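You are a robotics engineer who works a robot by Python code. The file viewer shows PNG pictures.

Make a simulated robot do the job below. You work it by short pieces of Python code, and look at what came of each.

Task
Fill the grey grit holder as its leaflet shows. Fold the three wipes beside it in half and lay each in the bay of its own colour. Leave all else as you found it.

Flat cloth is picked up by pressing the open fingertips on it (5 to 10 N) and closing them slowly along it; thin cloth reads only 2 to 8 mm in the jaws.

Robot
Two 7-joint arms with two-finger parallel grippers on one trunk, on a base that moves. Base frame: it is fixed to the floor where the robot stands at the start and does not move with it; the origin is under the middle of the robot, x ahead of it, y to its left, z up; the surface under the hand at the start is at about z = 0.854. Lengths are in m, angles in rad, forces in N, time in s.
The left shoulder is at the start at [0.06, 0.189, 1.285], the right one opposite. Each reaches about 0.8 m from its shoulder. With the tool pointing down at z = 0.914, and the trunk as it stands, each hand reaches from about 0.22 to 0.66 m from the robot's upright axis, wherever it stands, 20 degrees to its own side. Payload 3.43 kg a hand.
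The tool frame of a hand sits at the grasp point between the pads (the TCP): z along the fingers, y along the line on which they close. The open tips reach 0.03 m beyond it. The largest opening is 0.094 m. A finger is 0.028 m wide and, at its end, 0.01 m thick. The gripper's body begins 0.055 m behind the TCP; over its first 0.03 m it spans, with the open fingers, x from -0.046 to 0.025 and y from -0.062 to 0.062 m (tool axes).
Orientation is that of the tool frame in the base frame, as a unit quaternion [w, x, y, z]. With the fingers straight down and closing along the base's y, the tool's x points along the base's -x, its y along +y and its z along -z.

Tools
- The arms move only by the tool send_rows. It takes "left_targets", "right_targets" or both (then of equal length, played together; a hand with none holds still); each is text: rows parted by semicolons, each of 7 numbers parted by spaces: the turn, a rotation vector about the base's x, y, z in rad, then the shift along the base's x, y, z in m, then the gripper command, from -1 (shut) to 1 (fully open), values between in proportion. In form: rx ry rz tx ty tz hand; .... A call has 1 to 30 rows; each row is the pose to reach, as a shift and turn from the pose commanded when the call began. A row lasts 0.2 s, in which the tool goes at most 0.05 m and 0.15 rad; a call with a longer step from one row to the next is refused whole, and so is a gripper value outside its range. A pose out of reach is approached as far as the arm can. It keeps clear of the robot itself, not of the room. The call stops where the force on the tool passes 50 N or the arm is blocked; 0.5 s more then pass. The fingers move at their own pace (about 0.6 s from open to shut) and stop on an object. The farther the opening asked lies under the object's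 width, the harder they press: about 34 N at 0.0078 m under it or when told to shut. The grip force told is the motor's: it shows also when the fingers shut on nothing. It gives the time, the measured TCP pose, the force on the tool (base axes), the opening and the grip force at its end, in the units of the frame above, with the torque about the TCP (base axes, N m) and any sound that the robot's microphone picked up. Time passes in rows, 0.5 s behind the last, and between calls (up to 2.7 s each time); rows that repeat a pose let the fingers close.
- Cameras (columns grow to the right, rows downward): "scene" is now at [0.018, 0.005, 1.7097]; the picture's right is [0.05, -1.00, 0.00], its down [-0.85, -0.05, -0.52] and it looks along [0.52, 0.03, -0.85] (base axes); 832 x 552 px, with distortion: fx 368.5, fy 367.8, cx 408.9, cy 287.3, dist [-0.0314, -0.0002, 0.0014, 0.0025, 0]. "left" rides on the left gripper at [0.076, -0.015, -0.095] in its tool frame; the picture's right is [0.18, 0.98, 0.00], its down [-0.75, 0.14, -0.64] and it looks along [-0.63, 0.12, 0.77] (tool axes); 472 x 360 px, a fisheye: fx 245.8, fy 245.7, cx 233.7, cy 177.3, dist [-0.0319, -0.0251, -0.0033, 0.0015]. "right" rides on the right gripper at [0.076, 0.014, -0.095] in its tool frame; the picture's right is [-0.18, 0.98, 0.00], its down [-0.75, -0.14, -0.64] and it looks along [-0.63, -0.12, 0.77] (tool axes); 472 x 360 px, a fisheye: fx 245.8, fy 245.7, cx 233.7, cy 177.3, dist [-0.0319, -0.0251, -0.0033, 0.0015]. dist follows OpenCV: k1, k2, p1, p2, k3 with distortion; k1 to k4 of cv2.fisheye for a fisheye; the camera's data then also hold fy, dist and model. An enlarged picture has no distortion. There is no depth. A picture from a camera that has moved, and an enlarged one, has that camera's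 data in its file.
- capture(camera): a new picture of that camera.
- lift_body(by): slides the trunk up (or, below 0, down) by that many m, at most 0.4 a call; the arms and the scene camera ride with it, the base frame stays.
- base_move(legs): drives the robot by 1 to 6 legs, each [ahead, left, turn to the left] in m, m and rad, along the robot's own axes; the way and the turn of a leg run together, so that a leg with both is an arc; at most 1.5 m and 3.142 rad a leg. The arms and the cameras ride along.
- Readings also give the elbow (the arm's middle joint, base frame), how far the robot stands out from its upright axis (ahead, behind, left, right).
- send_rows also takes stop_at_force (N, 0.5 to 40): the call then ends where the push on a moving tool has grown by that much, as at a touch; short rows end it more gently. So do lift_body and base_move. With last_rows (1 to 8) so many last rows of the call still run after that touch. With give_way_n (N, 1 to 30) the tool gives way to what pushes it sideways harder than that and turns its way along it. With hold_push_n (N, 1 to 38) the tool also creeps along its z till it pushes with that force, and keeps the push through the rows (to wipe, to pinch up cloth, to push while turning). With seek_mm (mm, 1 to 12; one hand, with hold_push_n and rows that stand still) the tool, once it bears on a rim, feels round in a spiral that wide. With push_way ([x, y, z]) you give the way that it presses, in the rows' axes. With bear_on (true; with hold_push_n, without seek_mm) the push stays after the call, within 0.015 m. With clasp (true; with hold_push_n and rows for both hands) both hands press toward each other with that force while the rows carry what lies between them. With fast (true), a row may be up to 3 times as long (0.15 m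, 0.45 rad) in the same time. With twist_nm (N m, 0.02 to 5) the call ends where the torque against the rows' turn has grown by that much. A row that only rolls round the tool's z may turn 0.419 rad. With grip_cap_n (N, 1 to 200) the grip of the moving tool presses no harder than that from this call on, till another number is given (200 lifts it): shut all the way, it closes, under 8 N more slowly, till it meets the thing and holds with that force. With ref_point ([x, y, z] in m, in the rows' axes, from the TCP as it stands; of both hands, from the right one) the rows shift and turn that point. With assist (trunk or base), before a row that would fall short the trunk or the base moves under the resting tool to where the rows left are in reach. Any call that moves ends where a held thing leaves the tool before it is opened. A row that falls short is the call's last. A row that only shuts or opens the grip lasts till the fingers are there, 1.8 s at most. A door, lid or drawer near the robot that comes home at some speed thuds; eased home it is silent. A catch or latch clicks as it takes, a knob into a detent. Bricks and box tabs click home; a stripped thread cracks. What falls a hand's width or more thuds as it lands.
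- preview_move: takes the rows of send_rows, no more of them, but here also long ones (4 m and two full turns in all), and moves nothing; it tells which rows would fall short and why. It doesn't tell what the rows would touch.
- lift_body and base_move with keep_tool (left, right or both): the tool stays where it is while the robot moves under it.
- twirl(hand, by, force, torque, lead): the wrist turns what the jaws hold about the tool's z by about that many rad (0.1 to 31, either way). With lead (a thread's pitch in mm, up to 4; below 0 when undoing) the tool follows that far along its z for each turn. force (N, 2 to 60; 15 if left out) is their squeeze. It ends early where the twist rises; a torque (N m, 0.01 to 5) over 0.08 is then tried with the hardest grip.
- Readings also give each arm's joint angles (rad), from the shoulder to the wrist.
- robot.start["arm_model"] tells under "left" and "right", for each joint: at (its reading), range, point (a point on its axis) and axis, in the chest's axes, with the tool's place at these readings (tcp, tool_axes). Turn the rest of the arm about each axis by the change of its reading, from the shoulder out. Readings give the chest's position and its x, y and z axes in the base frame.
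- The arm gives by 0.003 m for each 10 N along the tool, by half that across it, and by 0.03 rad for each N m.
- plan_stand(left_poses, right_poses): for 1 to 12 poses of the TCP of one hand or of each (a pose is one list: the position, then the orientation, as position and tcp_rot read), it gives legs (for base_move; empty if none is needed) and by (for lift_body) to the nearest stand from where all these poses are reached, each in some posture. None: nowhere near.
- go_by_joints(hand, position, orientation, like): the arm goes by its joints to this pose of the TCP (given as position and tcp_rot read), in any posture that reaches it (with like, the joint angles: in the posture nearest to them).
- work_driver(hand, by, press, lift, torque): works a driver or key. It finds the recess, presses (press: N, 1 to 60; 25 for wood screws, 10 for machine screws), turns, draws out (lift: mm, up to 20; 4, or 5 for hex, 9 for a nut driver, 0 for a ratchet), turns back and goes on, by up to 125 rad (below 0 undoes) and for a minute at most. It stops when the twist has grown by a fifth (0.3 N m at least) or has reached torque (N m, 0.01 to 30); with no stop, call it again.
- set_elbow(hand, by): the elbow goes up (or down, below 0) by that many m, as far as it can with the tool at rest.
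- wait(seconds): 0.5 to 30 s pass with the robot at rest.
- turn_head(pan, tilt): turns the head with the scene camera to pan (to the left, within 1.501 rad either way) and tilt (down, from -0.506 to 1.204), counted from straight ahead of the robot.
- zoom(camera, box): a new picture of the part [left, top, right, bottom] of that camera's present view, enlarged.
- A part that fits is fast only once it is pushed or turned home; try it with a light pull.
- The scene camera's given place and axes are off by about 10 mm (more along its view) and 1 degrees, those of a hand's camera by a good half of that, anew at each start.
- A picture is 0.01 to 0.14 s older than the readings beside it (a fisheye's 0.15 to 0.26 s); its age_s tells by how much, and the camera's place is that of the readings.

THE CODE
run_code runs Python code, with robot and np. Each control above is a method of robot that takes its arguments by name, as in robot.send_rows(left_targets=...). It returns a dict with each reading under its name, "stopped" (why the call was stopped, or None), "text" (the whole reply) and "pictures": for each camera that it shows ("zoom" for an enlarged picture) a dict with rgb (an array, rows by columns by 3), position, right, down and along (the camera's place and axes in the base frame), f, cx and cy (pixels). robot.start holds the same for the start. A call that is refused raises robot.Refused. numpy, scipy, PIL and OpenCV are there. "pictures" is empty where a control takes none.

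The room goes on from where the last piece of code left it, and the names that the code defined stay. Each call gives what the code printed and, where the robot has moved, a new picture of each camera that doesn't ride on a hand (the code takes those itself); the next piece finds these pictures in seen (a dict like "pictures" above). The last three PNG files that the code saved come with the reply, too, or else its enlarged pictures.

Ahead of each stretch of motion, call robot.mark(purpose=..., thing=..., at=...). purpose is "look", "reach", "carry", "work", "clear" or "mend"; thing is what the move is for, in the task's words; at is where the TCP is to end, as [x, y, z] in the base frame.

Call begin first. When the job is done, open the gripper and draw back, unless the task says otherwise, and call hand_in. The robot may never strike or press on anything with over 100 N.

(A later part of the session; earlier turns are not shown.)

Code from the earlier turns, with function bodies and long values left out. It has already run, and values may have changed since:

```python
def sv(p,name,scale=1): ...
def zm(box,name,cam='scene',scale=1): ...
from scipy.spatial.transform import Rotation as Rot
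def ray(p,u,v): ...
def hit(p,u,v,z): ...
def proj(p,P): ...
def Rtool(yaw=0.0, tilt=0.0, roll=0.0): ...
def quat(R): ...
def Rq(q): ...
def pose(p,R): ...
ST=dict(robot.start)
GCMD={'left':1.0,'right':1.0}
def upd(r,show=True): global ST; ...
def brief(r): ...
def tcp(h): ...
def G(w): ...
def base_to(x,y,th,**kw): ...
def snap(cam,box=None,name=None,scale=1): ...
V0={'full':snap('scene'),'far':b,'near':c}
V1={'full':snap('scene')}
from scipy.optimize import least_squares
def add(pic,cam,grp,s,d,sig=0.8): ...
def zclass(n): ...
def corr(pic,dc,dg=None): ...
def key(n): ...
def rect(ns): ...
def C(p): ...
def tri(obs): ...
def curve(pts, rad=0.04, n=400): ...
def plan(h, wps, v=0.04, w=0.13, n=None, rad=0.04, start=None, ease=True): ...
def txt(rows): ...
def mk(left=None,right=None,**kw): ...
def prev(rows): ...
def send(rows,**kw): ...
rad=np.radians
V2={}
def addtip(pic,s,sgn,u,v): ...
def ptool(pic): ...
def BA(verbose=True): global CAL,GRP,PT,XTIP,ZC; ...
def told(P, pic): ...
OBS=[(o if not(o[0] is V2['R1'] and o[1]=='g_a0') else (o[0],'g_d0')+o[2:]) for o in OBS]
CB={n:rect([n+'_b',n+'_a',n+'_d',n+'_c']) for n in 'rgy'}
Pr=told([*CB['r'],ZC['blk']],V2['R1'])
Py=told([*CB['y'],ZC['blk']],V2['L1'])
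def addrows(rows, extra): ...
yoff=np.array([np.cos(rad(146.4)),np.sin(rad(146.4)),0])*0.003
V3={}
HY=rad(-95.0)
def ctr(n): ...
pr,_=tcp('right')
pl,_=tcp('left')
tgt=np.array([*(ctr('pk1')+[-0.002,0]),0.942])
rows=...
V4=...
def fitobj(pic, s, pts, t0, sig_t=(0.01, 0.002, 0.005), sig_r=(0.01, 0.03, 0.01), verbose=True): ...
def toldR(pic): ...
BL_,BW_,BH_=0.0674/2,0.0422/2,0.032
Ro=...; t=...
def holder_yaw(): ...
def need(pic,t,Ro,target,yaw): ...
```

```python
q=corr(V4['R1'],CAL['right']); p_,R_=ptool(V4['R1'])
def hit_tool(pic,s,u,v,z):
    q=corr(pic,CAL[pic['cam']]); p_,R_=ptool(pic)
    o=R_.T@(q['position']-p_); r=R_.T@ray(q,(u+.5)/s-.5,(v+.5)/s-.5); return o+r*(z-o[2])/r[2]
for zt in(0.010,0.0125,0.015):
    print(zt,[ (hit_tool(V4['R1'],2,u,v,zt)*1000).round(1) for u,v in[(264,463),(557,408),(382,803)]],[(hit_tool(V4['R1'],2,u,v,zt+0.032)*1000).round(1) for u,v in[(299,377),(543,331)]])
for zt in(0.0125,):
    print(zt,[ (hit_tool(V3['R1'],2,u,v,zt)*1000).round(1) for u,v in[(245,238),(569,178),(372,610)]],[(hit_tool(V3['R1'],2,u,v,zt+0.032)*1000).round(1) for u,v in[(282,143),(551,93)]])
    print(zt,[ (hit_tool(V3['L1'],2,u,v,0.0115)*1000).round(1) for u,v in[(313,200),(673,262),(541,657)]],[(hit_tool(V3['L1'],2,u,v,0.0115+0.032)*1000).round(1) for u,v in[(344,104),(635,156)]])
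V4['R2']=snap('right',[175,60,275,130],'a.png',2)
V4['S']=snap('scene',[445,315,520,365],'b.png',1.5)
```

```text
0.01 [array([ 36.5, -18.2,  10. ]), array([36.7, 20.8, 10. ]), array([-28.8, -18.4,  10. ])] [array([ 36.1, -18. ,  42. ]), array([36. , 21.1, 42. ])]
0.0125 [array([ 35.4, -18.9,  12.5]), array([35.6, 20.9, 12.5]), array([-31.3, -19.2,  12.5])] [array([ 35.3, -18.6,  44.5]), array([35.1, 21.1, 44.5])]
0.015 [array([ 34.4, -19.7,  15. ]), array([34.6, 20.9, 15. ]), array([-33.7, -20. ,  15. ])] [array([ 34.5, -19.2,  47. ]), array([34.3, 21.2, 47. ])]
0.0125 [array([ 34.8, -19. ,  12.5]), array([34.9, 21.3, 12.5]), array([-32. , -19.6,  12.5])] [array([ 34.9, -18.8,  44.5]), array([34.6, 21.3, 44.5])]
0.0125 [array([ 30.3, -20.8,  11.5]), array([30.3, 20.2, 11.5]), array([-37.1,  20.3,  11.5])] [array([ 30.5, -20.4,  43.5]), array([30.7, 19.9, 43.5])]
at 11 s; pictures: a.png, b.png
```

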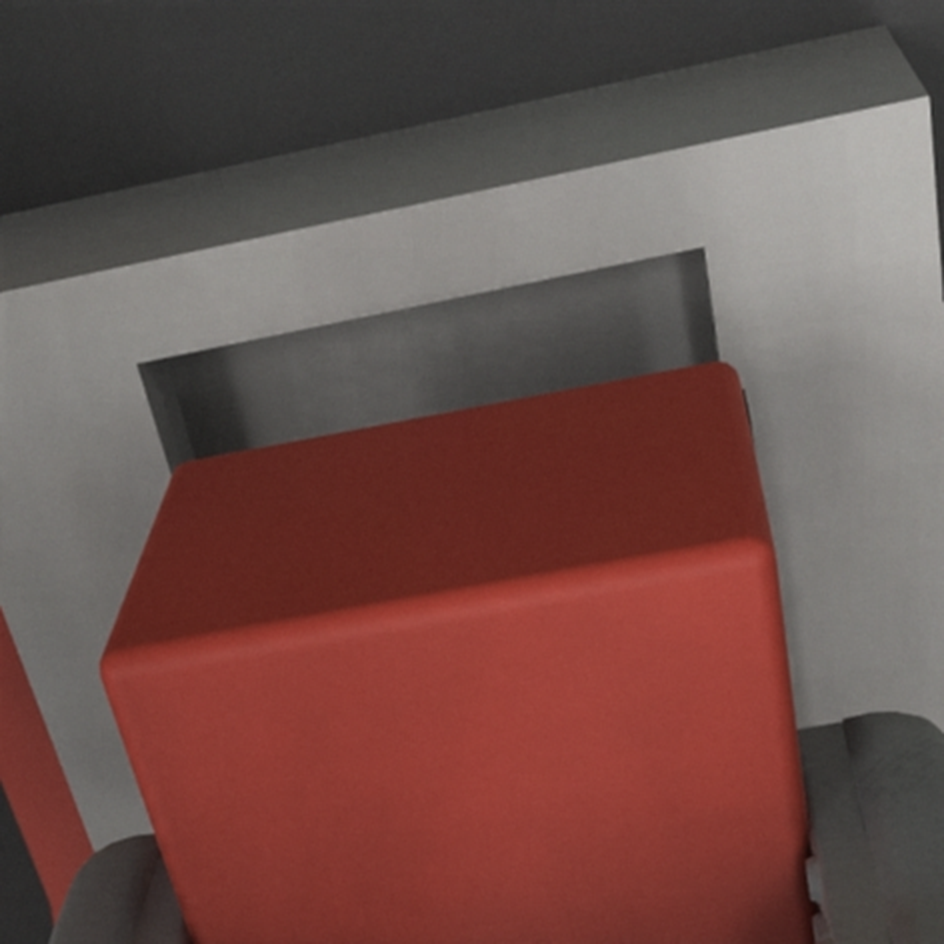

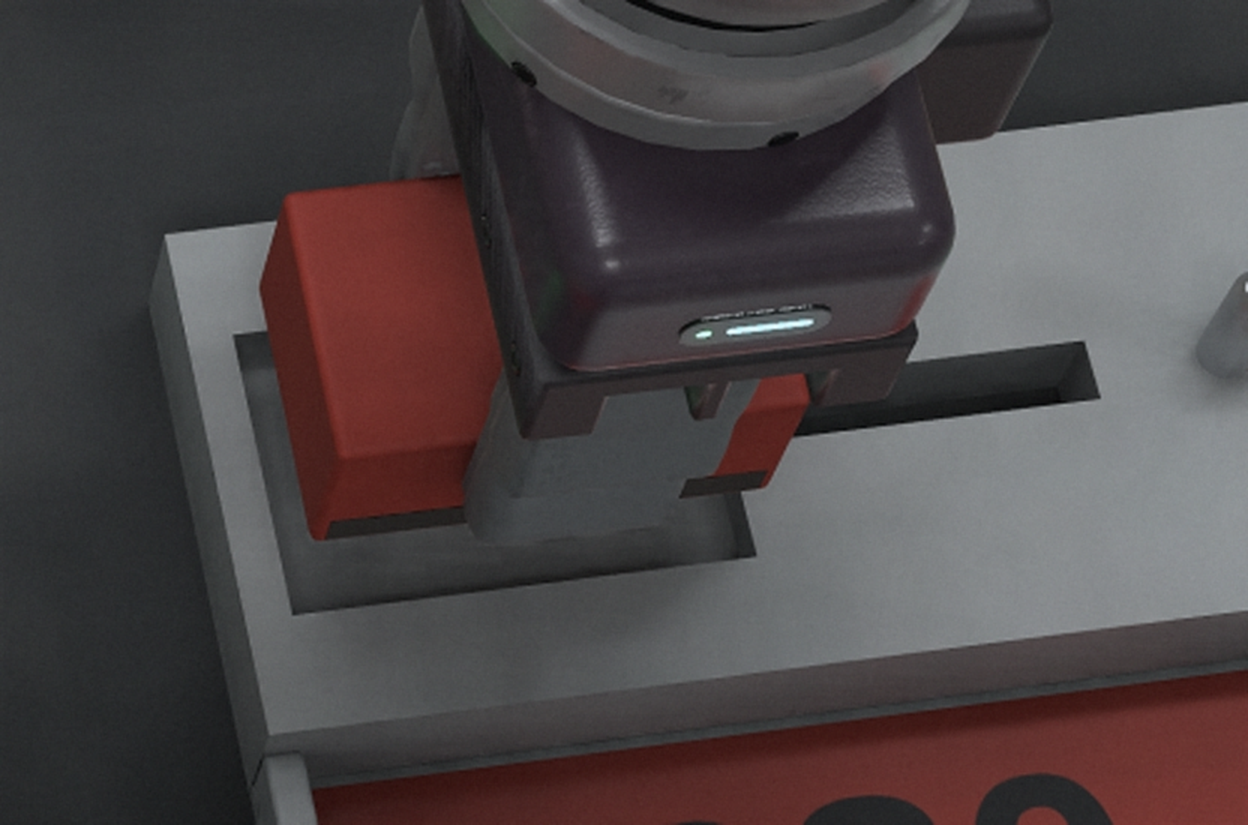

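```python
add(V4['S'],'scene','S4',1.5,dict(pk1_bl=(234,335),pk1_fl=(293,615),pk1_fr=(757,556),rail_bl=(165,235),rail_fl=(268,737),sl1_br=(1085,341),sl1_fr=(1101,398)),0.8)
add(V4['R2'],'right','R4',2,dict(pk1_fl=(137,364),pk1_bl=(704,247),rail_bl=(928,97)),0.8)
OBS=[o for o in OBS if not((o[0] is V0['Rz'] and o[1]=='rail_fl') or (o[0] is V1['R4'] and o[1]=='r_b0'))]
BA(False)
def tri2(obs):
    A=np.zeros((3,3)); b_=np.zeros(3); L=[]
    for p,s,u,v in obs:
        q=C(p); r=ray(q,(u+.5)/s-.5,(v+.5)/s-.5); M=np.eye(3)-np.outer(r,r); A+=M; b_+=M@q['position']; L.append((M,q['position']))
    X=np.linalg.solve(A,b_); return X,max(np.linalg.norm(M@(X-o)) for M,o in L)
def hf(X,n='pk1'):
    y=holder_yaw(); d=X[:2]-ctr(n); return np.array([-np.sin(y)*d[0]+np.cos(y)*d[1],-(np.cos(y)*d[0]+np.sin(y)*d[1]),X[2]-ZC['rail']])*1000  # back, left, up
for nm,a_,b_ in[('top fl',(98,660),(340,459)),('top bl',(772,540),(285,192)),('bot fl',(177,464),(311,543)),('bot bl',(736,360),(259,288))]:
    X,e=tri2([(V4['R2'],2,*a_),(V4['S'],1.5,*b_)]); p_,R_=ptool(V4['R1'])
    print(nm,hf(X).round(1),'miss %.2f'%(e*1000),'tool',(R_.T@(told(X,V4['R1'])-p_)*1000).round(1))
X,e=tri2([(V4['R1'],2,381,804),(V4['S'],1.5,812,388)]); print('top fr',hf(X).round(1),e*1000,(R_.T@(told(X,V4['R1'])-p_)*1000).round(1))
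for s in('_fl','_bl','_fr'): print(s,hf(np.array([*PT['pk1'+s],ZC['rail']])).round(1))
print(CAL['right']*1000,GRP['R4']*1000,GRP['R2']*1000)
```

```text
top fl [-17.9  33.   50.3] miss 0.45 tool [ 35.3 -19.8  14.5]
top bl [23.  32.8 51.2] miss 0.31 tool [35.3 21.  13.8]
bot fl [-17.7  32.9  17.2] miss 0.55 tool [ 35.2 -19.6  47.7]
bot bl [23.1 32.2 16.3] miss 0.64 tool [34.7 21.1 48.7]
top fr [-17.5 -33.8  52.6] 0.4442933231105116 [-31.4 -19.1  12.1]
_fl [-22.4  34.9   0. ]
_bl [22.4 34.9  0. ]
_fr [-22.3 -34.9   0. ]
[  0.6522   0.153  -11.8887  -6.3017   0.2823   1.3184] [ 2.4648 -1.796  -0.4515  2.4813 -1.6977 -0.0535] [ 2.4292  1.5067  0.1623  0.2553 -4.3366  1.8678]
at 11 s; pictures: none, as the robot has not moved
```

```python
def depth(pic,s,top,bot,z=None):
    q=C(pic); z=ZC['rail'] if z is None else z
    T=hit(q,(top[0]+.5)/s-.5,(top[1]+.5)/s-.5,z); zs=np.linspace(-0.08,0.08,1601)
    e=np.linalg.norm(proj(q,T+np.outer(zs,[0,0,-1]))-((np.array(bot)+.5)/s-.5),axis=1); return round(zs[e.argmin()]*1000,1),round(e.min(),1)
print('pocket',depth(V2['rail'],1.5,(411,204),(397,220)),depth(V1['R2'],2,(535,583),(540,561)))
print('slot',depth(V2['rail'],1.5,(595,231),(570,253)),depth(V4['S'],1.5,(1085,341),(1056,387)),'sq',depth(V2['rail'],1.5,(1018,562),(983,581)),'rail',depth(V4['R2'],2,(928,97),(886,26)))
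def hv(back,left,up=0):
    y=holder_yaw(); return np.array([-np.sin(y)*back-np.cos(y)*left,np.cos(y)*back-np.sin(y)*left,up])/1000
def down_rows(h,d,dR,dz_list,lat_rows=2):
    rows=[]; z=0
    for i,dz in enumerate(dz_list):
        f=min(1,(i+1)/lat_rows); z-=dz/1000
        rows.append([*(np.array(dR)*f),d[0]*f,d[1]*f,z,GCMD[h]])
    return {h:np.array(rows)}
d=hv(-2.7,0.6); print(d)
p0,_=tcp('right')
robot.mark(purpose='carry',thing='red sanding block',at=list(p0+d+[0,0,-0.026]))
r=send(down_rows('right',d,[0,0,0],[4,4,4,3,2.5,2.5,2,2,1.5,1.5,1.5,1.5]),stop_at_force=4)
print('went down',(p0-tcp('right')[0])*1000)
p=snap('right',[135,30,335,230],'a.png',2)
```

```text
pocket (np.float64(11.1), np.float64(1.6)) (np.float64(11.1), np.float64(2.2))
slot (np.float64(16.5), np.float64(1.0)) (np.float64(18.4), np.float64(1.0)) sq (np.float64(17.2), np.float64(1.2)) rail (np.float64(25.4), np.float64(0.7))
[-0.0026  0.0008  0.    ]
t=13.9 stopped=stopped in row 12 (right hand): the force on the tool changed by as much as was asked; the commanded pose now lies on the row's line, as far along as the tool got
 left p=[0.6601 0.2197 1.0099] yaw=-74.8 z=[ 0.004 -0.001 -1.   ] F=[ 0.4  0.2 -1.1] M=[-0.03  0.05  0.  ] w=0.0403 gf=33.6
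 right p=[ 0.517  -0.2224  0.9144] yaw=-95.2 z=[ 0.  0. -1.] F=[ 0.1 -0.1 -0.6] M=[0.02 0.   0.  ] w=0.0403 gf=34.2
  right joints allow a turn about the tool's z of: [4.189, -6.283]
  stopped in row 12 (right hand): the force on the tool changed by as much as was asked; the commanded pose now lies on the row's line, as far along as the tool got
went down [ 2.1 -0.2 27.5]
at 14 s; pictures: scene, a.png
```

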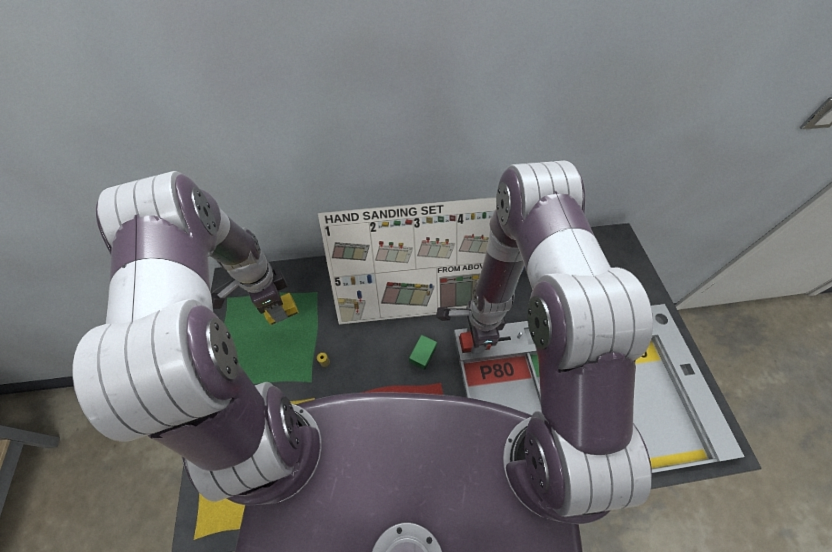

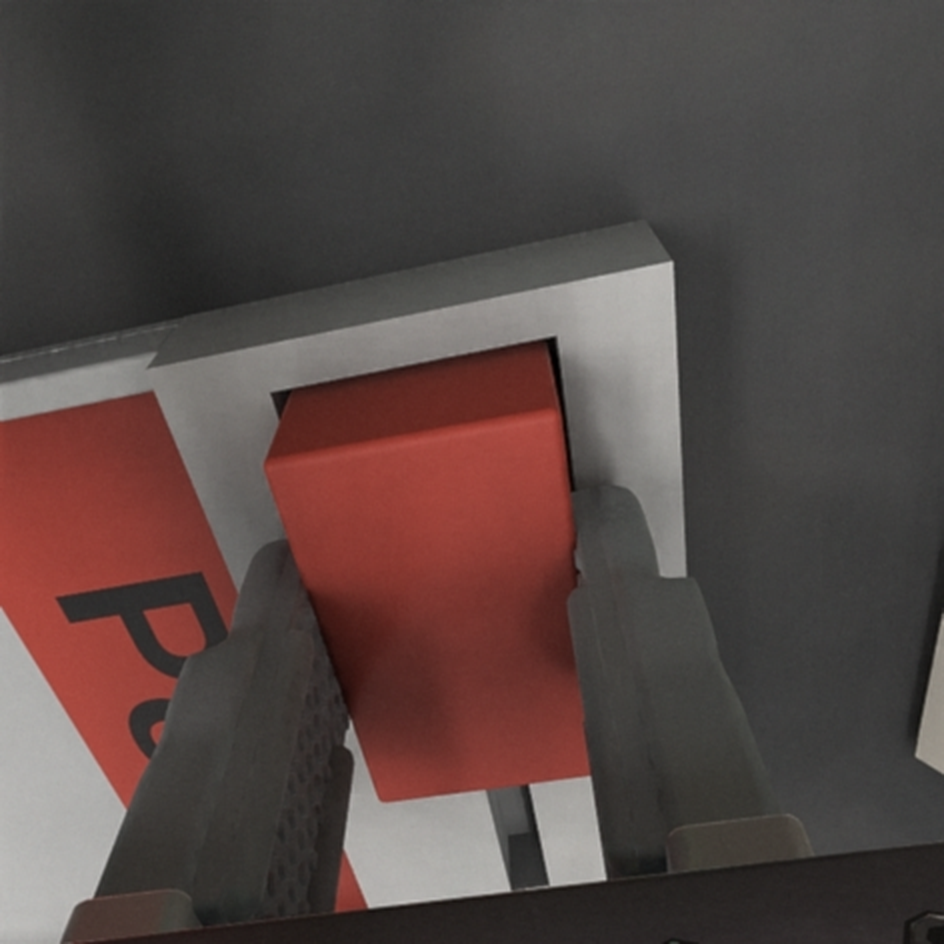

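```python
def prerows(rows,pre):
    out={}
    n=len(next(iter(pre.values())))
    for h,x in rows.items():
        out[h]=np.vstack([[0,0,0,0,0,0,(pre[h][i] if h in pre else GCMD[h])] for i in range(n)]+[x])
    return out
def release(h,w,thing):
    robot.mark(purpose='clear',thing=thing,at=[float(x) for x in tcp(h)[0]])
    return send({h:np.array([[0,0,0,0,0,0,G(w)]])})
CB={n:rect([n+'_b',n+'_a',n+'_d',n+'_c']) for n in 'rgy'}
Pg=np.array([*(CB['g']+[-0.003,0.0005]),0.8975])
p0,R0_=tcp('right')
GCMD['right']=G(0.066)
rows=mk(right=[(p0+[0,0,0.06],Rtool(rad(-92)),None),(Pg+[0,0,0.075],Rtool(rad(-41)),None),(Pg+[0,0,0.025],Rtool(rad(-39.4)),None),(Pg,None,None)],rad=0.03,v=0.032)
rows=addrows(prerows(rows,{'right':[G(0.066)]}),{'right':[G(0.066),-1]})
robot.mark(purpose='reach',thing='green sanding block',at=list(Pg))
if prev(rows):
    r=send(rows)
    p=snap('right',[135,70,335,270],'a.png',2); p=snap('scene',[445,315,520,365],'b.png')
```

```text
r_b [0.5752 0.0442] e1 0.0420 @24.4  e2 0.0669 @-65.8
g_b [ 0.5256 -0.0934] e1 0.0418 @50.9  e2 0.0665 @-39.4
y_b [0.8197 0.1787] e1 0.0422 @56.0  e2 0.0671 @-33.8
rows 16 every row is in reach
t=18.4 stopped=None
 left p=[0.6601 0.2203 1.0097] yaw=-74.8 z=[ 0.004 -0.001 -1.   ] F=[ 0.2 -0.3 -1.2] M=[0.04 0.03 0.  ] w=0.0403 gf=34.0
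 right p=[ 0.5219 -0.0922  0.8974] yaw=-39.3 z=[-0.002 -0.006 -1.   ] F=[0.8 0.5 2.7] M=[-0.08 -0.08  0.01] w=0.0403 gf=34.0
  left_mean force: [0.39, -0.21, -1.31]
  right_mean force: [0.24, -0.02, 1.03]
  right joints allow a turn about the tool's z of: [1.92, -4.014]
at 18 s; pictures: scene, a.png, b.png
```

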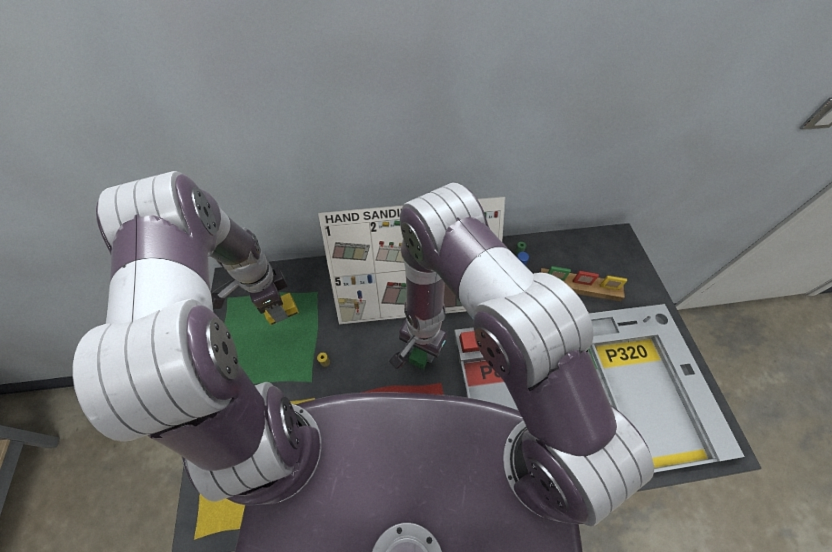

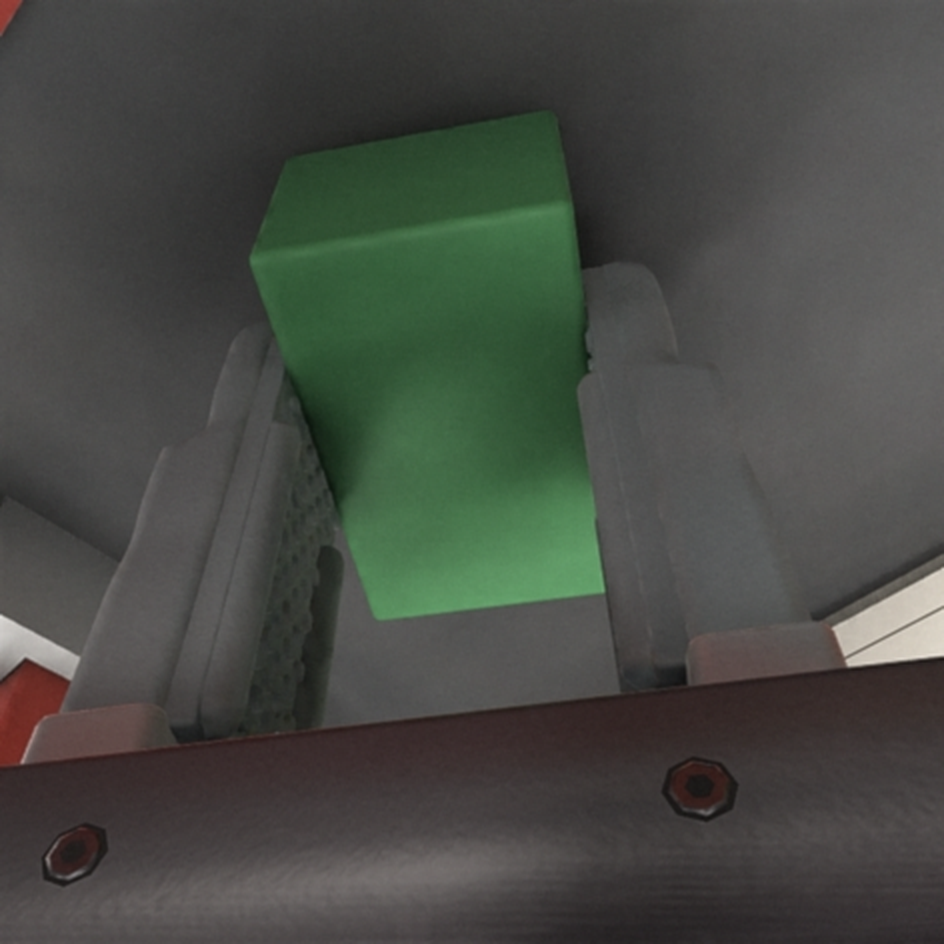

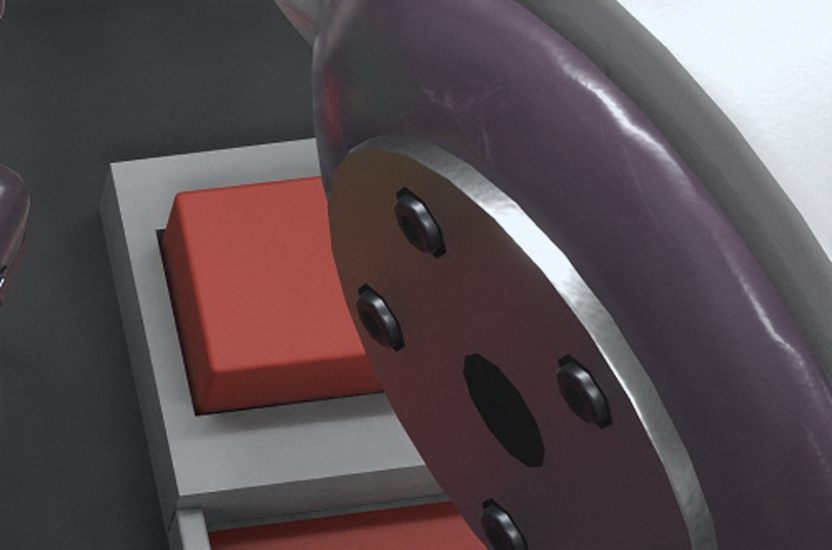

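```python
p0,_=tcp('right')
tgt=np.array([*(ctr('pk2')+[-0.004,0.001]),0.938])
rows=mk(right=[(p0+[0,-0.005,0.075],Rtool(rad(-45)),None),(tgt+[0,0.0,0.037],Rtool(holder_yaw()),None),(tgt,None,None)],rad=[0.04,0.025],v=0.04)
robot.mark(purpose='carry',thing='green sanding block',at=list(tgt))
if prev(rows):
    r=send(rows)
    V5={'R1':snap('right',[135,30,335,230],'a.png',2),'S':snap('scene',[500,300,600,366],'b.png',1.5)}
```

```text
rows 12 every row is in reach
t=21.7 stopped=None
 left p=[0.6599 0.2192 1.0103] yaw=-74.8 z=[ 0.006  0.001 -1.   ] F=[ 0.6 -0.3 -1.1] M=[0.04 0.09 0.  ] w=0.0403 gf=33.4
 right p=[ 0.5021 -0.3864  0.9372] yaw=-95.1 z=[ 0.004  0.001 -1.   ] F=[ 0.1  0.  -0.6] M=[0. 0. 0.] w=0.0403 gf=33.7
  right joints allow a turn about the tool's z of: [1.92, -4.014]
at 22 s; pictures: scene, a.png, b.png
```

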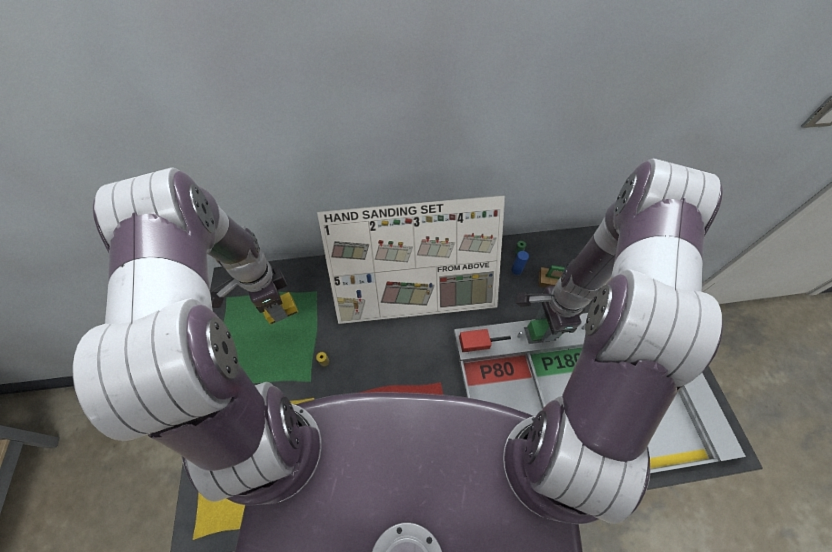

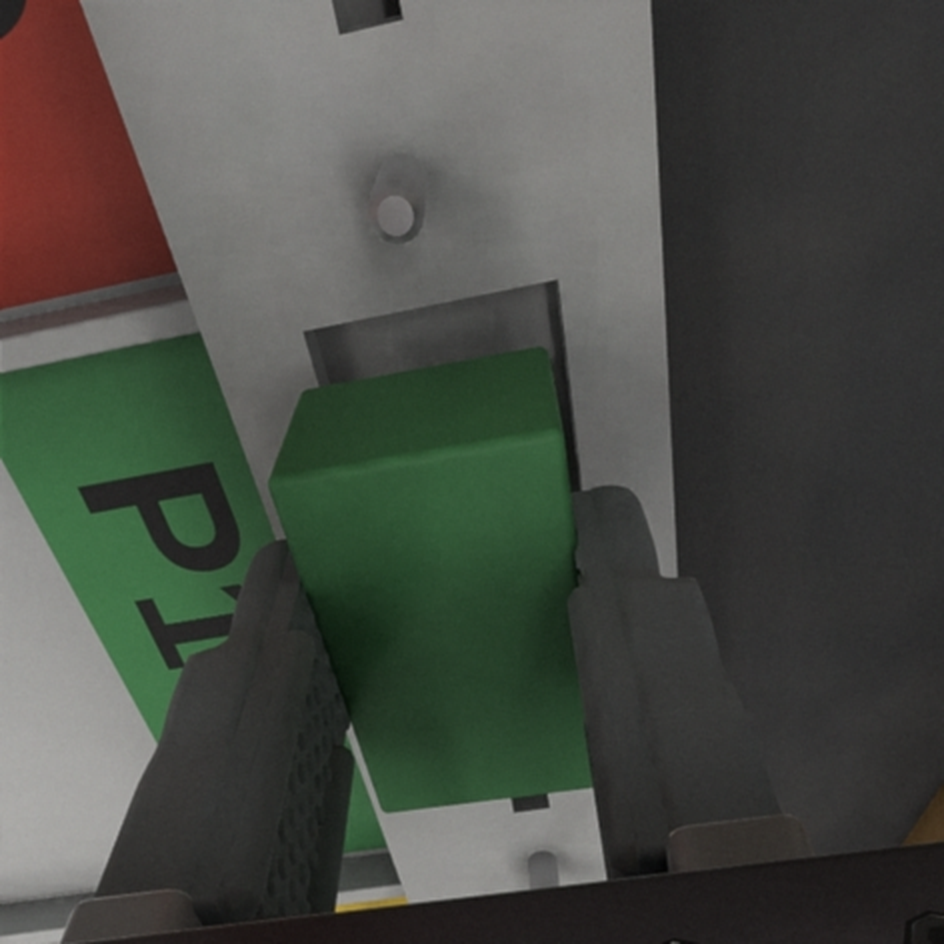

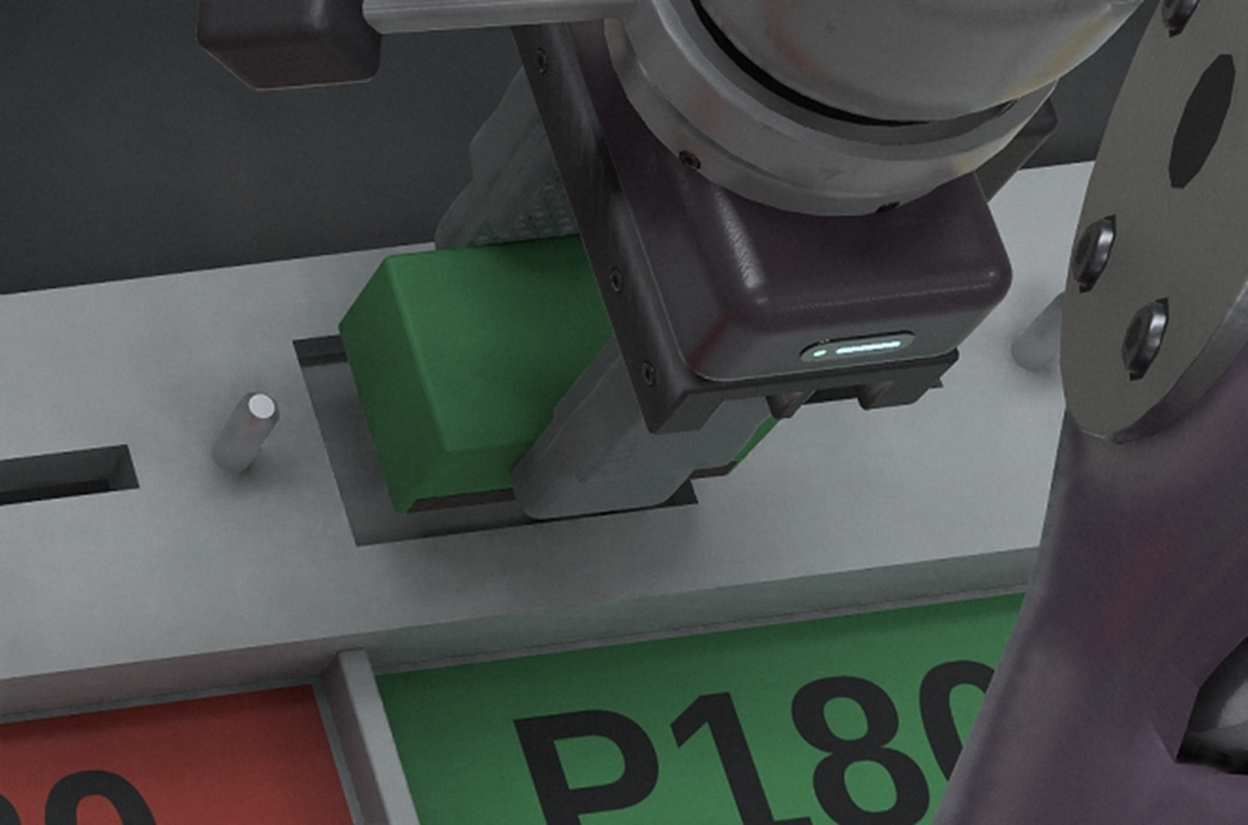

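```python
add(V5['R1'],'right','R5',2,dict(pk2_fl=(303,331),pk2_bl=(558,279),sl1_fr=(339,35),sl1_br=(402,20),pin1=(395,215),sl2_fr=(514,812),sl2_br=(550,808)),0.6)
add(V5['S'],'scene','S5',1.5,dict(pk2_bl=(292,340),pk2_fl=(357,546),pk2_fr=(698,503),sl1_br=(127,444),sl1_fr=(139,488),pin1=(262,406)),0.8)
BA(False)
def tris(n,pa,sa,pb,sb,L):
    out=[]
    for nm,a_,b_ in L:
        X,e=tri2([(pa,sa,*a_),(pb,sb,*b_)]); p_,R_=ptool(pa)
        print(nm,'back,left,up',hf(X,n).round(1),'miss %.2f'%(e*1000),'tool',(R_.T@(told(X,pa)-p_)*1000).round(1)); out.append(hf(X,n))
    return np.array(out)
tris('pk2',V5['R1'],2,V5['S'],1.5,[('top fl',(269,482),(444,451)),('top bl',(561,425),(385,256)),('bot fl',(302,391),(398,514)),('bot bl',(546,347),(338,327))])
print(GRP['R5']*1000,CAL['right']*1000, hit_tool(V5['R1'],2,385,814,0.0135)*1000)
```

```text
top fl back,left,up [-22.4  30.4  47.8] miss 0.90 tool [ 32.8 -19.7  14. ]
top bl back,left,up [18.3 30.1 47.6] miss 0.31 tool [32.7 21.  14.5]
bot fl back,left,up [-22.1  30.2  14.9] miss 0.41 tool [ 32.5 -19.6  47. ]
bot bl back,left,up [18.8 29.3 13. ] miss 0.70 tool [31.8 21.3 49. ]
[ 0.7655 -2.2465  1.2521  0.6824 -0.6435 -1.4223] [  0.829    0.5201 -11.7166  -5.6691  -0.3676   1.7215] [-35.2592 -19.7249  13.5   ]
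at 22 s; pictures: none, as the robot has not moved
```

```python
d=hv(1.9,3.4)
p0,_=tcp('right')
robot.mark(purpose='carry',thing='green sanding block',at=list(p0+d+[0,0,-0.0255]))
r=send(down_rows('right',d,[0,0,0],[3,3.5,3.5,3,2.5,2.5,2,2,1.5,1.5,1.5,1.5]),stop_at_force=4)
print('moved',(tcp('right')[0]-p0)*1000, d*1000)
p=snap('right',[135,30,335,230],'a.png',2)
```

```text
t=23.6 stopped=stopped in row 7 (right hand): the force on the tool changed by as much as was asked; the commanded pose now lies on the row's line, as far along as the tool got
 left p=[0.6598 0.2194 1.0103] yaw=-74.8 z=[ 0.006  0.001 -1.   ] F=[ 0.4 -0.3 -0.9] M=[0.05 0.05 0.  ] w=0.0403 gf=34.0
 right p=[ 0.5049 -0.3832  0.9216] yaw=-95.1 z=[ 0.004  0.001 -1.   ] F=[ 0.2 -0.1 -0.7] M=[-0.04 -0.02  0.  ] w=0.0403 gf=34.3
  right joints allow a turn about the tool's z of: [2.443, -4.014]
  stopped in row 7 (right hand): the force on the tool changed by as much as was asked; the commanded pose now lies on the row's line, as far along as the tool got
moved [  2.8   3.2 -15.6] [2.1863 3.2234 0.    ]
at 24 s; pictures: scene, a.png
```

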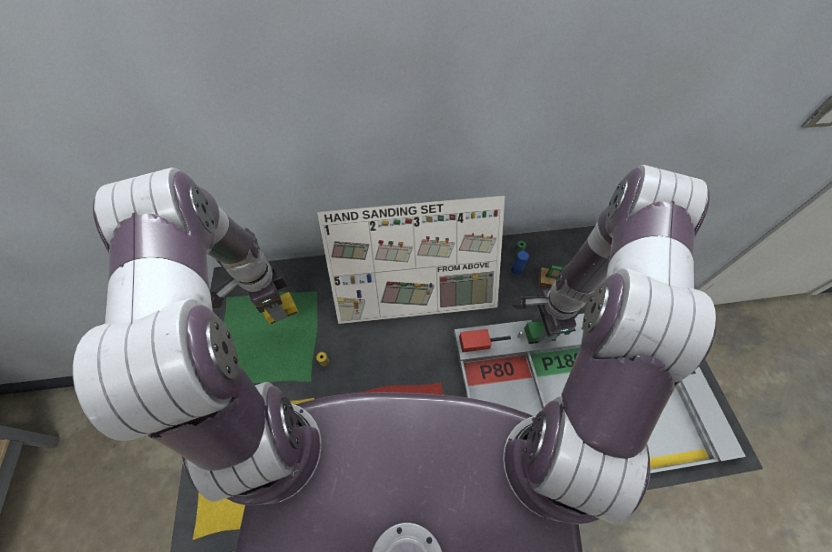

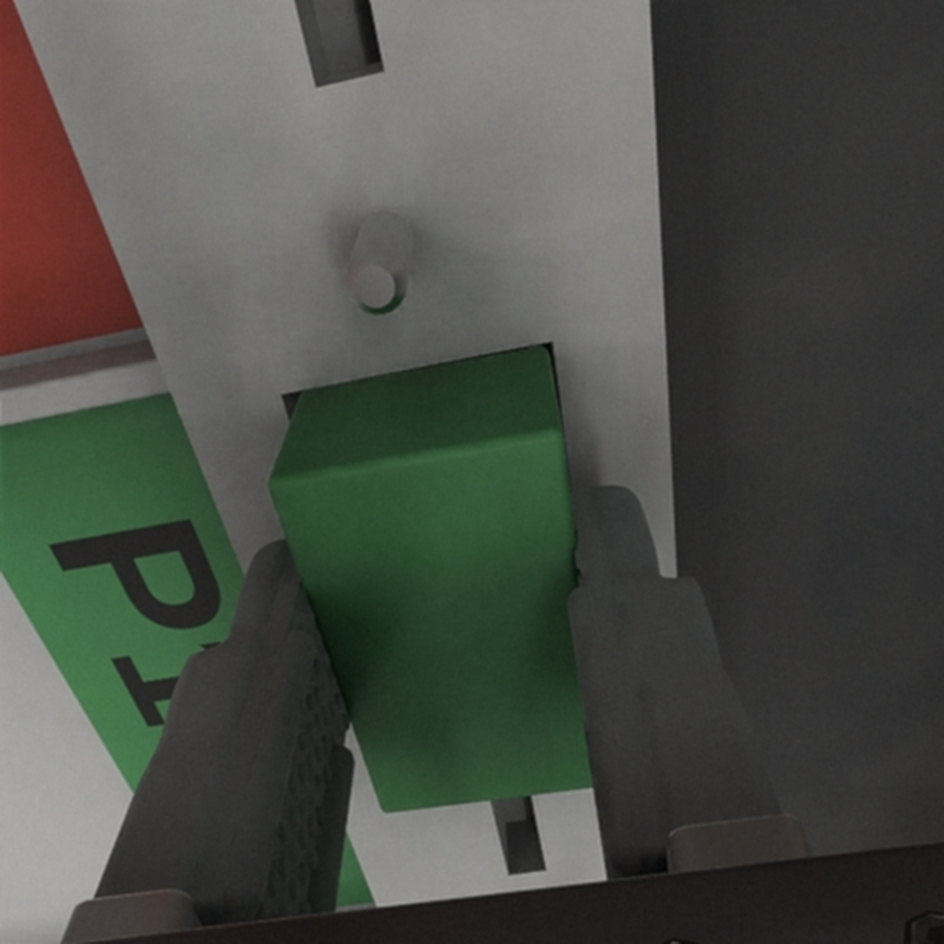

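```python
V6={'R1':snap('right',[180,80,280,140],'a.png',2),'S':snap('scene',[510,310,580,356],'b.png',1.5),'R2':p}
print(ST['text'])
```

```text
clock: 23.6
left_position: [0.6598, 0.2194, 1.0103]
left_tcp_rot: [0.002, 0.607, 0.794, 0.002]
left_wrist_force: [0.4, -0.3, -0.9]
left_moment: [0.05, 0.05, 0.0]
left_gripper_width: 0.0403
left_gripper_force: 34.0
left_joint angles: [0.4, 0.22, 1.108, 1.374, 0.002, 0.433, -1.447]
left_elbow: [0.5119, 0.199, 1.446]
right_position: [0.5049, -0.3832, 0.9216]
right_tcp_rot: [0.001, 0.738, 0.675, 0.002]
right_wrist_force: [0.2, -0.1, -0.7]
right_moment: [-0.04, -0.02, 0.0]
right_gripper_width: 0.0403
right_gripper_force: 34.3
right_joint angles: [0.332, 0.84, 0.51, 1.698, 0.049, 0.089, 1.019]
right_elbow: [0.4529, -0.3502, 1.3942]
right joints allow a turn about the tool's z of: [2.443, -4.014]
trunk travel left (down, up): [-0.859, 0.131]
robot x, y, heading: [0.2101, 0.0089, -0.256]
stands out: [0.44, 0.26, 0.41, 0.35]
chest position: [0.2124, 0.0042, 1.2866]
chest axes: [[0.9664, -0.2569, -0.0018], [0.2569, 0.9664, 0.0], [0.0017, -0.0004, 1.0]]
head pan, tilt: [0.054, 1.023]
stopped in row 7 (right hand): the force on the tool changed by as much as was asked; the commanded pose now lies on the row's line, as far along as the tool got
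at 24 s; pictures: a.png, b.png
```

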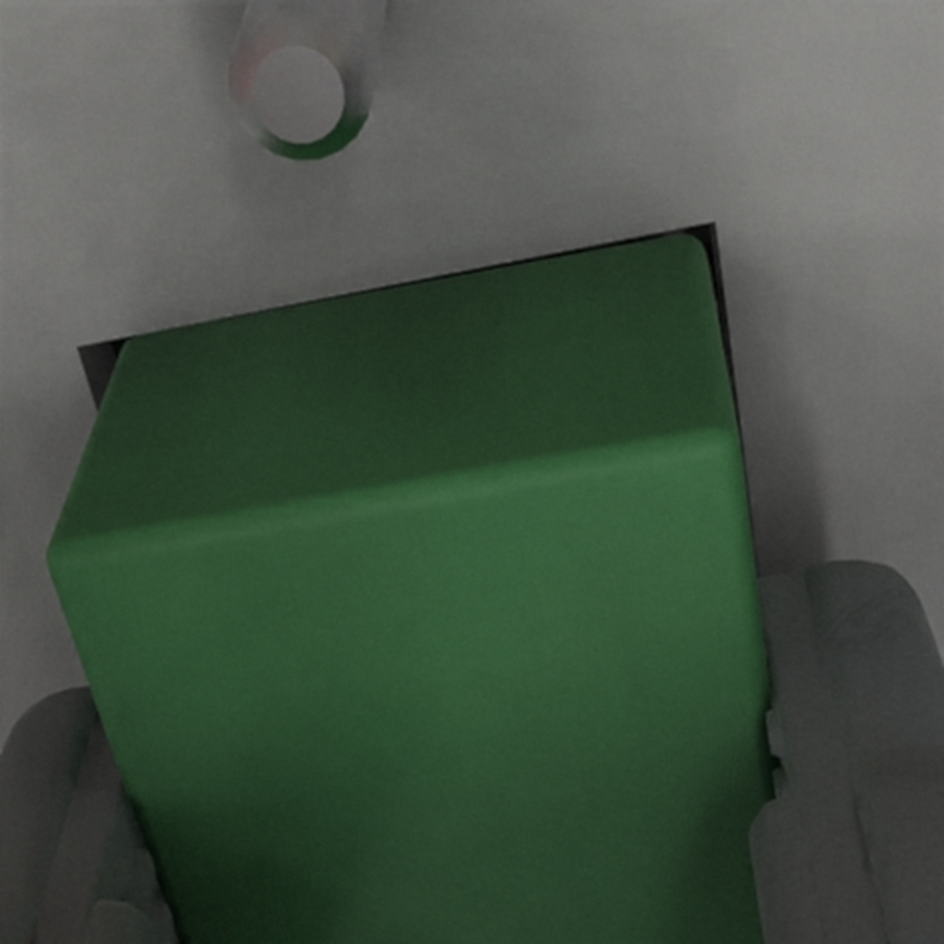

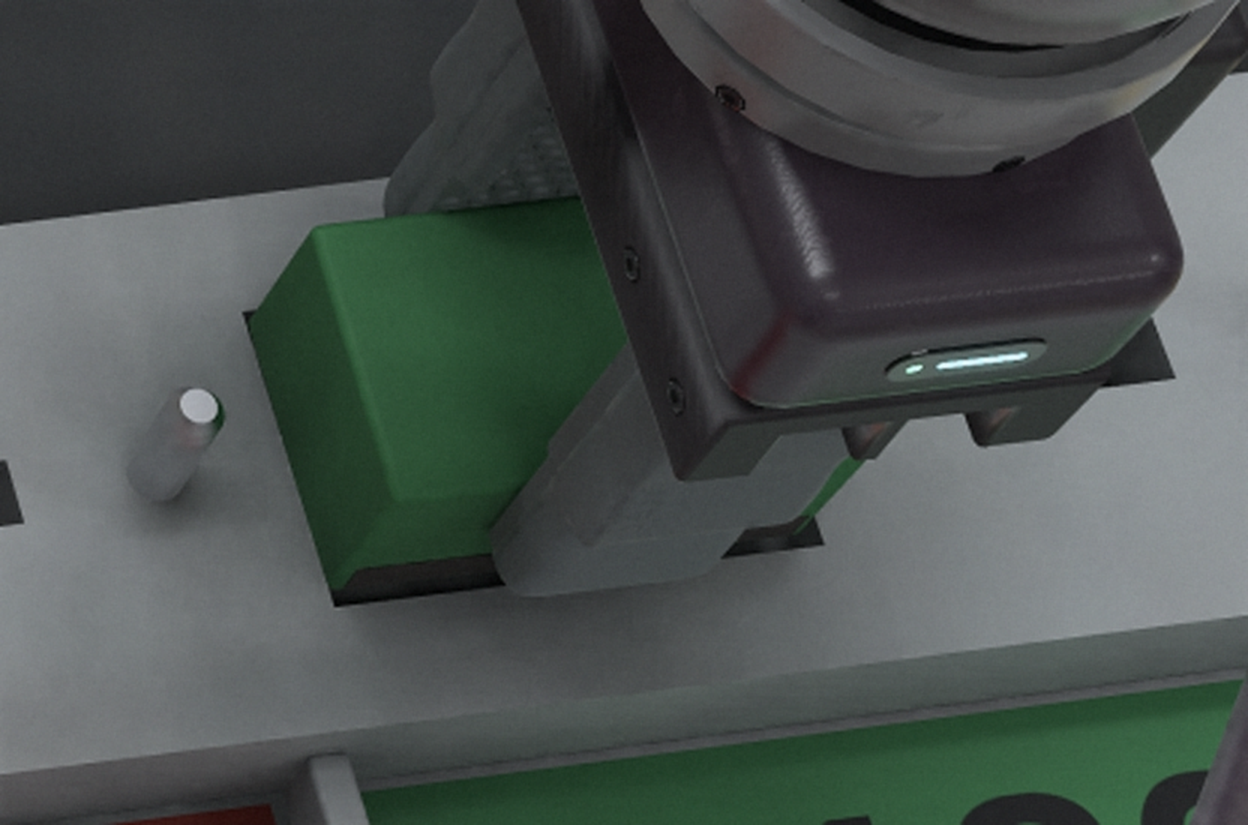

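```python
d=hv(-0.8,-1.2)
p0,_=tcp('right')
robot.mark(purpose='mend',thing='green sanding block',at=list(p0+d+[0,0,-0.011]))
r=send(down_rows('right',d,[0,0,0],[0,1,2,2.5,2,2,1.5,1.5,1.5],lat_rows=1),stop_at_force=4)
print('moved',(tcp('right')[0]-p0)*1000, d*1000)
p=snap('right',[135,30,335,230],'a.png',2)
```

```text
t=25.7 stopped=stopped in row 8 (right hand): the force on the tool changed by as much as was asked; the commanded pose now lies on the row's line, as far along as the tool got
 left p=[0.6597 0.2193 1.0103] yaw=-74.8 z=[ 0.006  0.001 -1.   ] F=[ 0.3  0.2 -1.4] M=[-0.02  0.03  0.  ] w=0.0403 gf=33.9
 right p=[ 0.5047 -0.3848  0.9135] yaw=-94.9 z=[ 0.004  0.001 -1.   ] F=[ 0.  -0.1 -0.2] M=[-0.01 -0.02  0.  ] w=0.0403 gf=33.6
  right joints allow a turn about the tool's z of: [4.712, -4.014]
  stopped in row 8 (right hand): the force on the tool changed by as much as was asked; the commanded pose now lies on the row's line, as far along as the tool got
moved [-0.2 -1.6 -8.1] [-0.9006 -1.1265  0.    ]
at 26 s; pictures: scene, a.png
```

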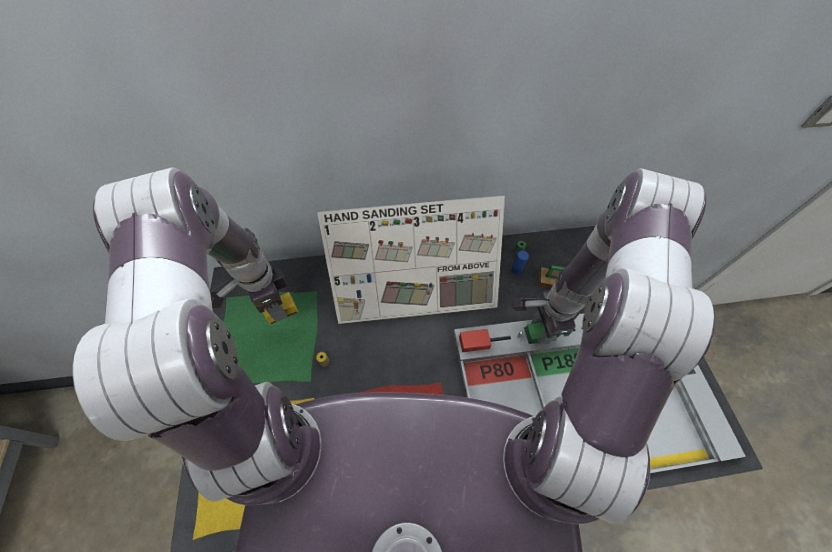

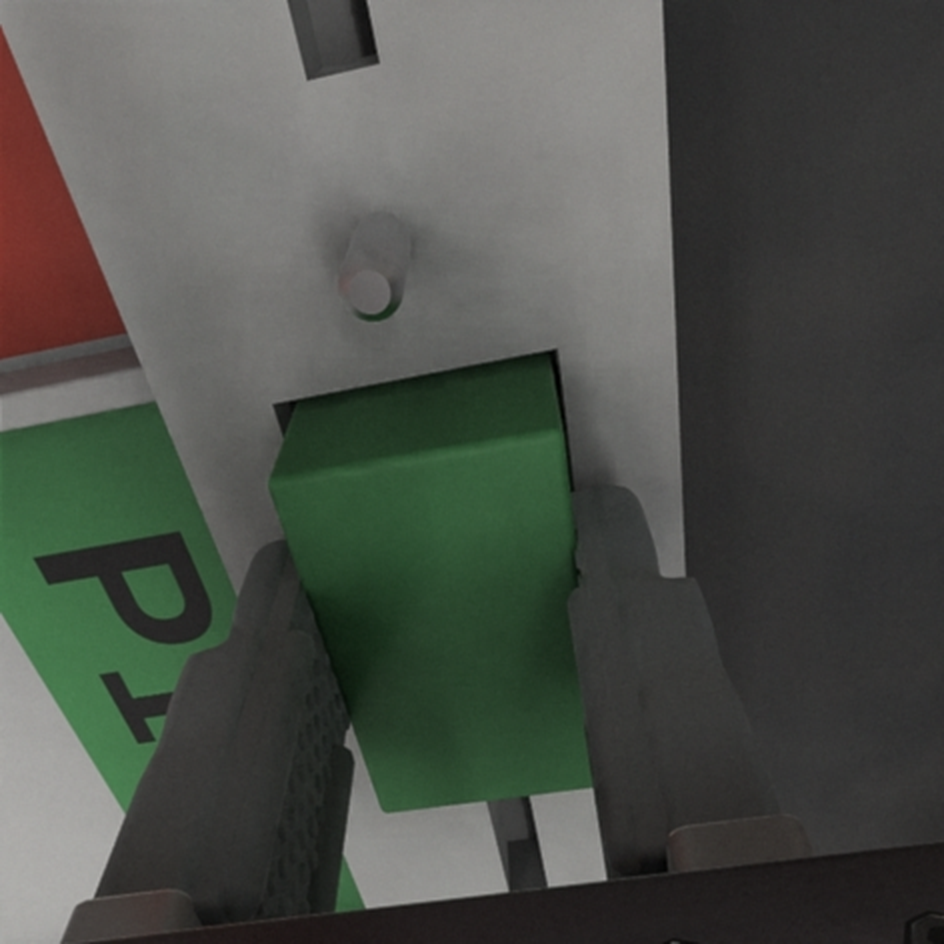

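```python
q=C(V2['rack'])
def H(pic,s,u,v,z): return hit(C(pic),(u+.5)/s-.5,(v+.5)/s-.5,z)
hgt=-depth(V2['rack'],1.5,(327,590),(349,552),ZC['tab'])[0]/1000; print(hgt,depth(V2['rack'],1.5,(1116,723),(1154,686),ZC['tab']))
ZR=ZC['tab']+hgt
for u,v in[(349,552),(1154,686),(352,407)]: print('rack',H(V2['rack'],1.5,u,v,ZR))
cards={'g':[(393,499),(578,530),(448,411),(633,440),(450,389),(632,417)],'r':[(650,541),(839,573),(718,455),(904,485),(719,432),(903,462)],'y':[(912,585),(1103,616),(990,501),(1180,530),(990,477),(1178,506)]}
for k,L in cards.items():
    a_,b_=H(V2['rack'],1.5,*L[0],ZR),H(V2['rack'],1.5,*L[1],ZR); print(k,'slot front',a_,b_,np.linalg.norm(b_-a_),np.degrees(np.arctan2(*(b_-a_)[1::-1])))
    for z in(0.900,0.905,0.91):
        T=np.array([H(V2['rack'],1.5,u,v,z) for u,v in L[2:]]); print('  ',z,'front mid',T[:2].mean(0)[:2],'slot mid',((a_+b_)/2)[:2],'ctr',T.mean(0)[:2],'w',np.linalg.norm(T[0]-T[1]).round(4),'t',np.linalg.norm(T[:2].mean(0)-T[2:].mean(0)).round(4))
print('gtube',H(V2['rack'],1.5,167,187,ZC['tube']))
for z in(0.92,0.925,0.93): print('blue',H(V2['rack'],1.5,181,293,z))
print('blue base',H(V2['rack'],1.5,119,432,ZC['tab']))
print('table FR',H(V2['front'],1.5,1192,733,ZC['tab']),H(V2['front'],1.5,600,824,ZC['tab']),'back',H(V2['rack'],1.5,0,102,ZC['tab']),H(V2['rack'],1.5,950,0,ZC['tab']))
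print('holder FR',H(V2['front'],1.5,1044,628,ZC['rail']))
```

```text
0.0212 (np.float64(-21.5), np.float64(0.4))
rack [ 0.646  -0.4484  0.8743]
rack [ 0.5571 -0.6489  0.8743]
rack [ 0.692  -0.4685  0.8743]
g slot front [ 0.6599 -0.4676  0.8743] [ 0.6388 -0.5148  0.8743] 0.05170932144166529 -114.1214498474969
   0.9 front mid [ 0.6606 -0.5034] slot mid [ 0.6493 -0.4912] ctr [ 0.6641 -0.505 ] w 0.0508 t 0.0078
   0.905 front mid [ 0.6579 -0.5003] slot mid [ 0.6493 -0.4912] ctr [ 0.6614 -0.5019] w 0.0505 t 0.0077
   0.91 front mid [ 0.6553 -0.4972] slot mid [ 0.6493 -0.4912] ctr [ 0.6587 -0.4988] w 0.0502 t 0.0077
r slot front [ 0.6309 -0.5332  0.8743] [ 0.6096 -0.5806  0.8743] 0.05201069013568089 -114.24660448924584
   0.9 front mid [ 0.6304 -0.5706] slot mid [ 0.6203 -0.5569] ctr [ 0.634  -0.5724] w 0.0503 t 0.0078
   0.905 front mid [ 0.628  -0.5671] slot mid [ 0.6203 -0.5569] ctr [ 0.6315 -0.5689] w 0.05 t 0.0078
   0.91 front mid [ 0.6255 -0.5637] slot mid [ 0.6203 -0.5569] ctr [ 0.629  -0.5654] w 0.0497 t 0.0077
y slot front [ 0.6015 -0.5988  0.8743] [ 0.5807 -0.6462  0.8743] 0.05176774061198948 -113.74993555415259
   0.9 front mid [ 0.6003 -0.6376] slot mid [ 0.5911 -0.6225] ctr [ 0.6039 -0.6394] w 0.0506 t 0.0081
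   0.905 front mid [ 0.598  -0.6337] slot mid [ 0.5911 -0.6225] ctr [ 0.6016 -0.6355] w 0.0503 t 0.008
   0.91 front mid [ 0.5957 -0.6298] slot mid [ 0.5911 -0.6225] ctr [ 0.5993 -0.6316] w 0.05 t 0.008
gtube [ 0.7696 -0.4377  0.8884]
blue [ 0.7131 -0.4113  0.92  ]
blue [ 0.7101 -0.4087  0.925 ]
blue [ 0.7071 -0.4061  0.93  ]
blue base [ 0.7104 -0.4094  0.8531]
table FR [ 0.1083 -0.7517  0.8531] [ 0.123  -0.5834  0.8531] back [ 0.8355 -0.4172  0.8531] [ 0.8084 -0.7277  0.8531]
holder FR [ 0.1416 -0.7105  0.8765]
at 26 s; pictures: none, as the robot has not moved
```

```python
nrm=np.array([0.913,-0.408])
CARD={k:(H(V2['rack'],1.5,*L[0],ZR)+H(V2['rack'],1.5,*L[1],ZR))[:2]/2+0.0046*nrm for k,L in cards.items()}; print(CARD)
p0,_=tcp('right')
tgt=np.array([*(CARD['g']+[-0.001,0.002]),0.965])
GCMD['right']=G(0.062)
rows=mk(right=[(p0+[0,0,0.065],None,None),(tgt+[-0.02,0.012,0.012],Rtool(rad(-112)),G(0.04)),(tgt,Rtool(rad(-114)),None)],rad=0.035,v=0.035)
rows=prerows(rows,{'right':[G(0.062)]})
robot.mark(purpose='reach',thing='green grit card',at=list(tgt))
if prev(rows):
    r=send(rows)
    V7={'R1':snap('right',[135,30,335,230],'a.png',2),'S':snap('scene',[445,300,585,392],'b.png',1.5)}
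```

```text
{'g': array([ 0.6535, -0.4931]), 'r': array([ 0.6245, -0.5588]), 'y': array([ 0.5953, -0.6244])}
rows 10 every row is in reach
t=28.6 stopped=None
 left p=[0.6595 0.2193 1.0104] yaw=-74.8 z=[ 0.006  0.001 -1.   ] F=[ 0.  -0.2 -1.4] M=[0.03 0.01 0.  ] w=0.0403 gf=33.6
 right p=[ 0.6517 -0.4909  0.9645] yaw=-114.2 z=[-0.003 -0.002 -1.   ] F=[-0.1  0.2  0.1] M=[-0.02 -0.02  0.  ] w=0.0403 gf=0.1
  right joints allow a turn about the tool's z of: [1.571, -4.363]
at 29 s; pictures: scene, a.png, b.png
```

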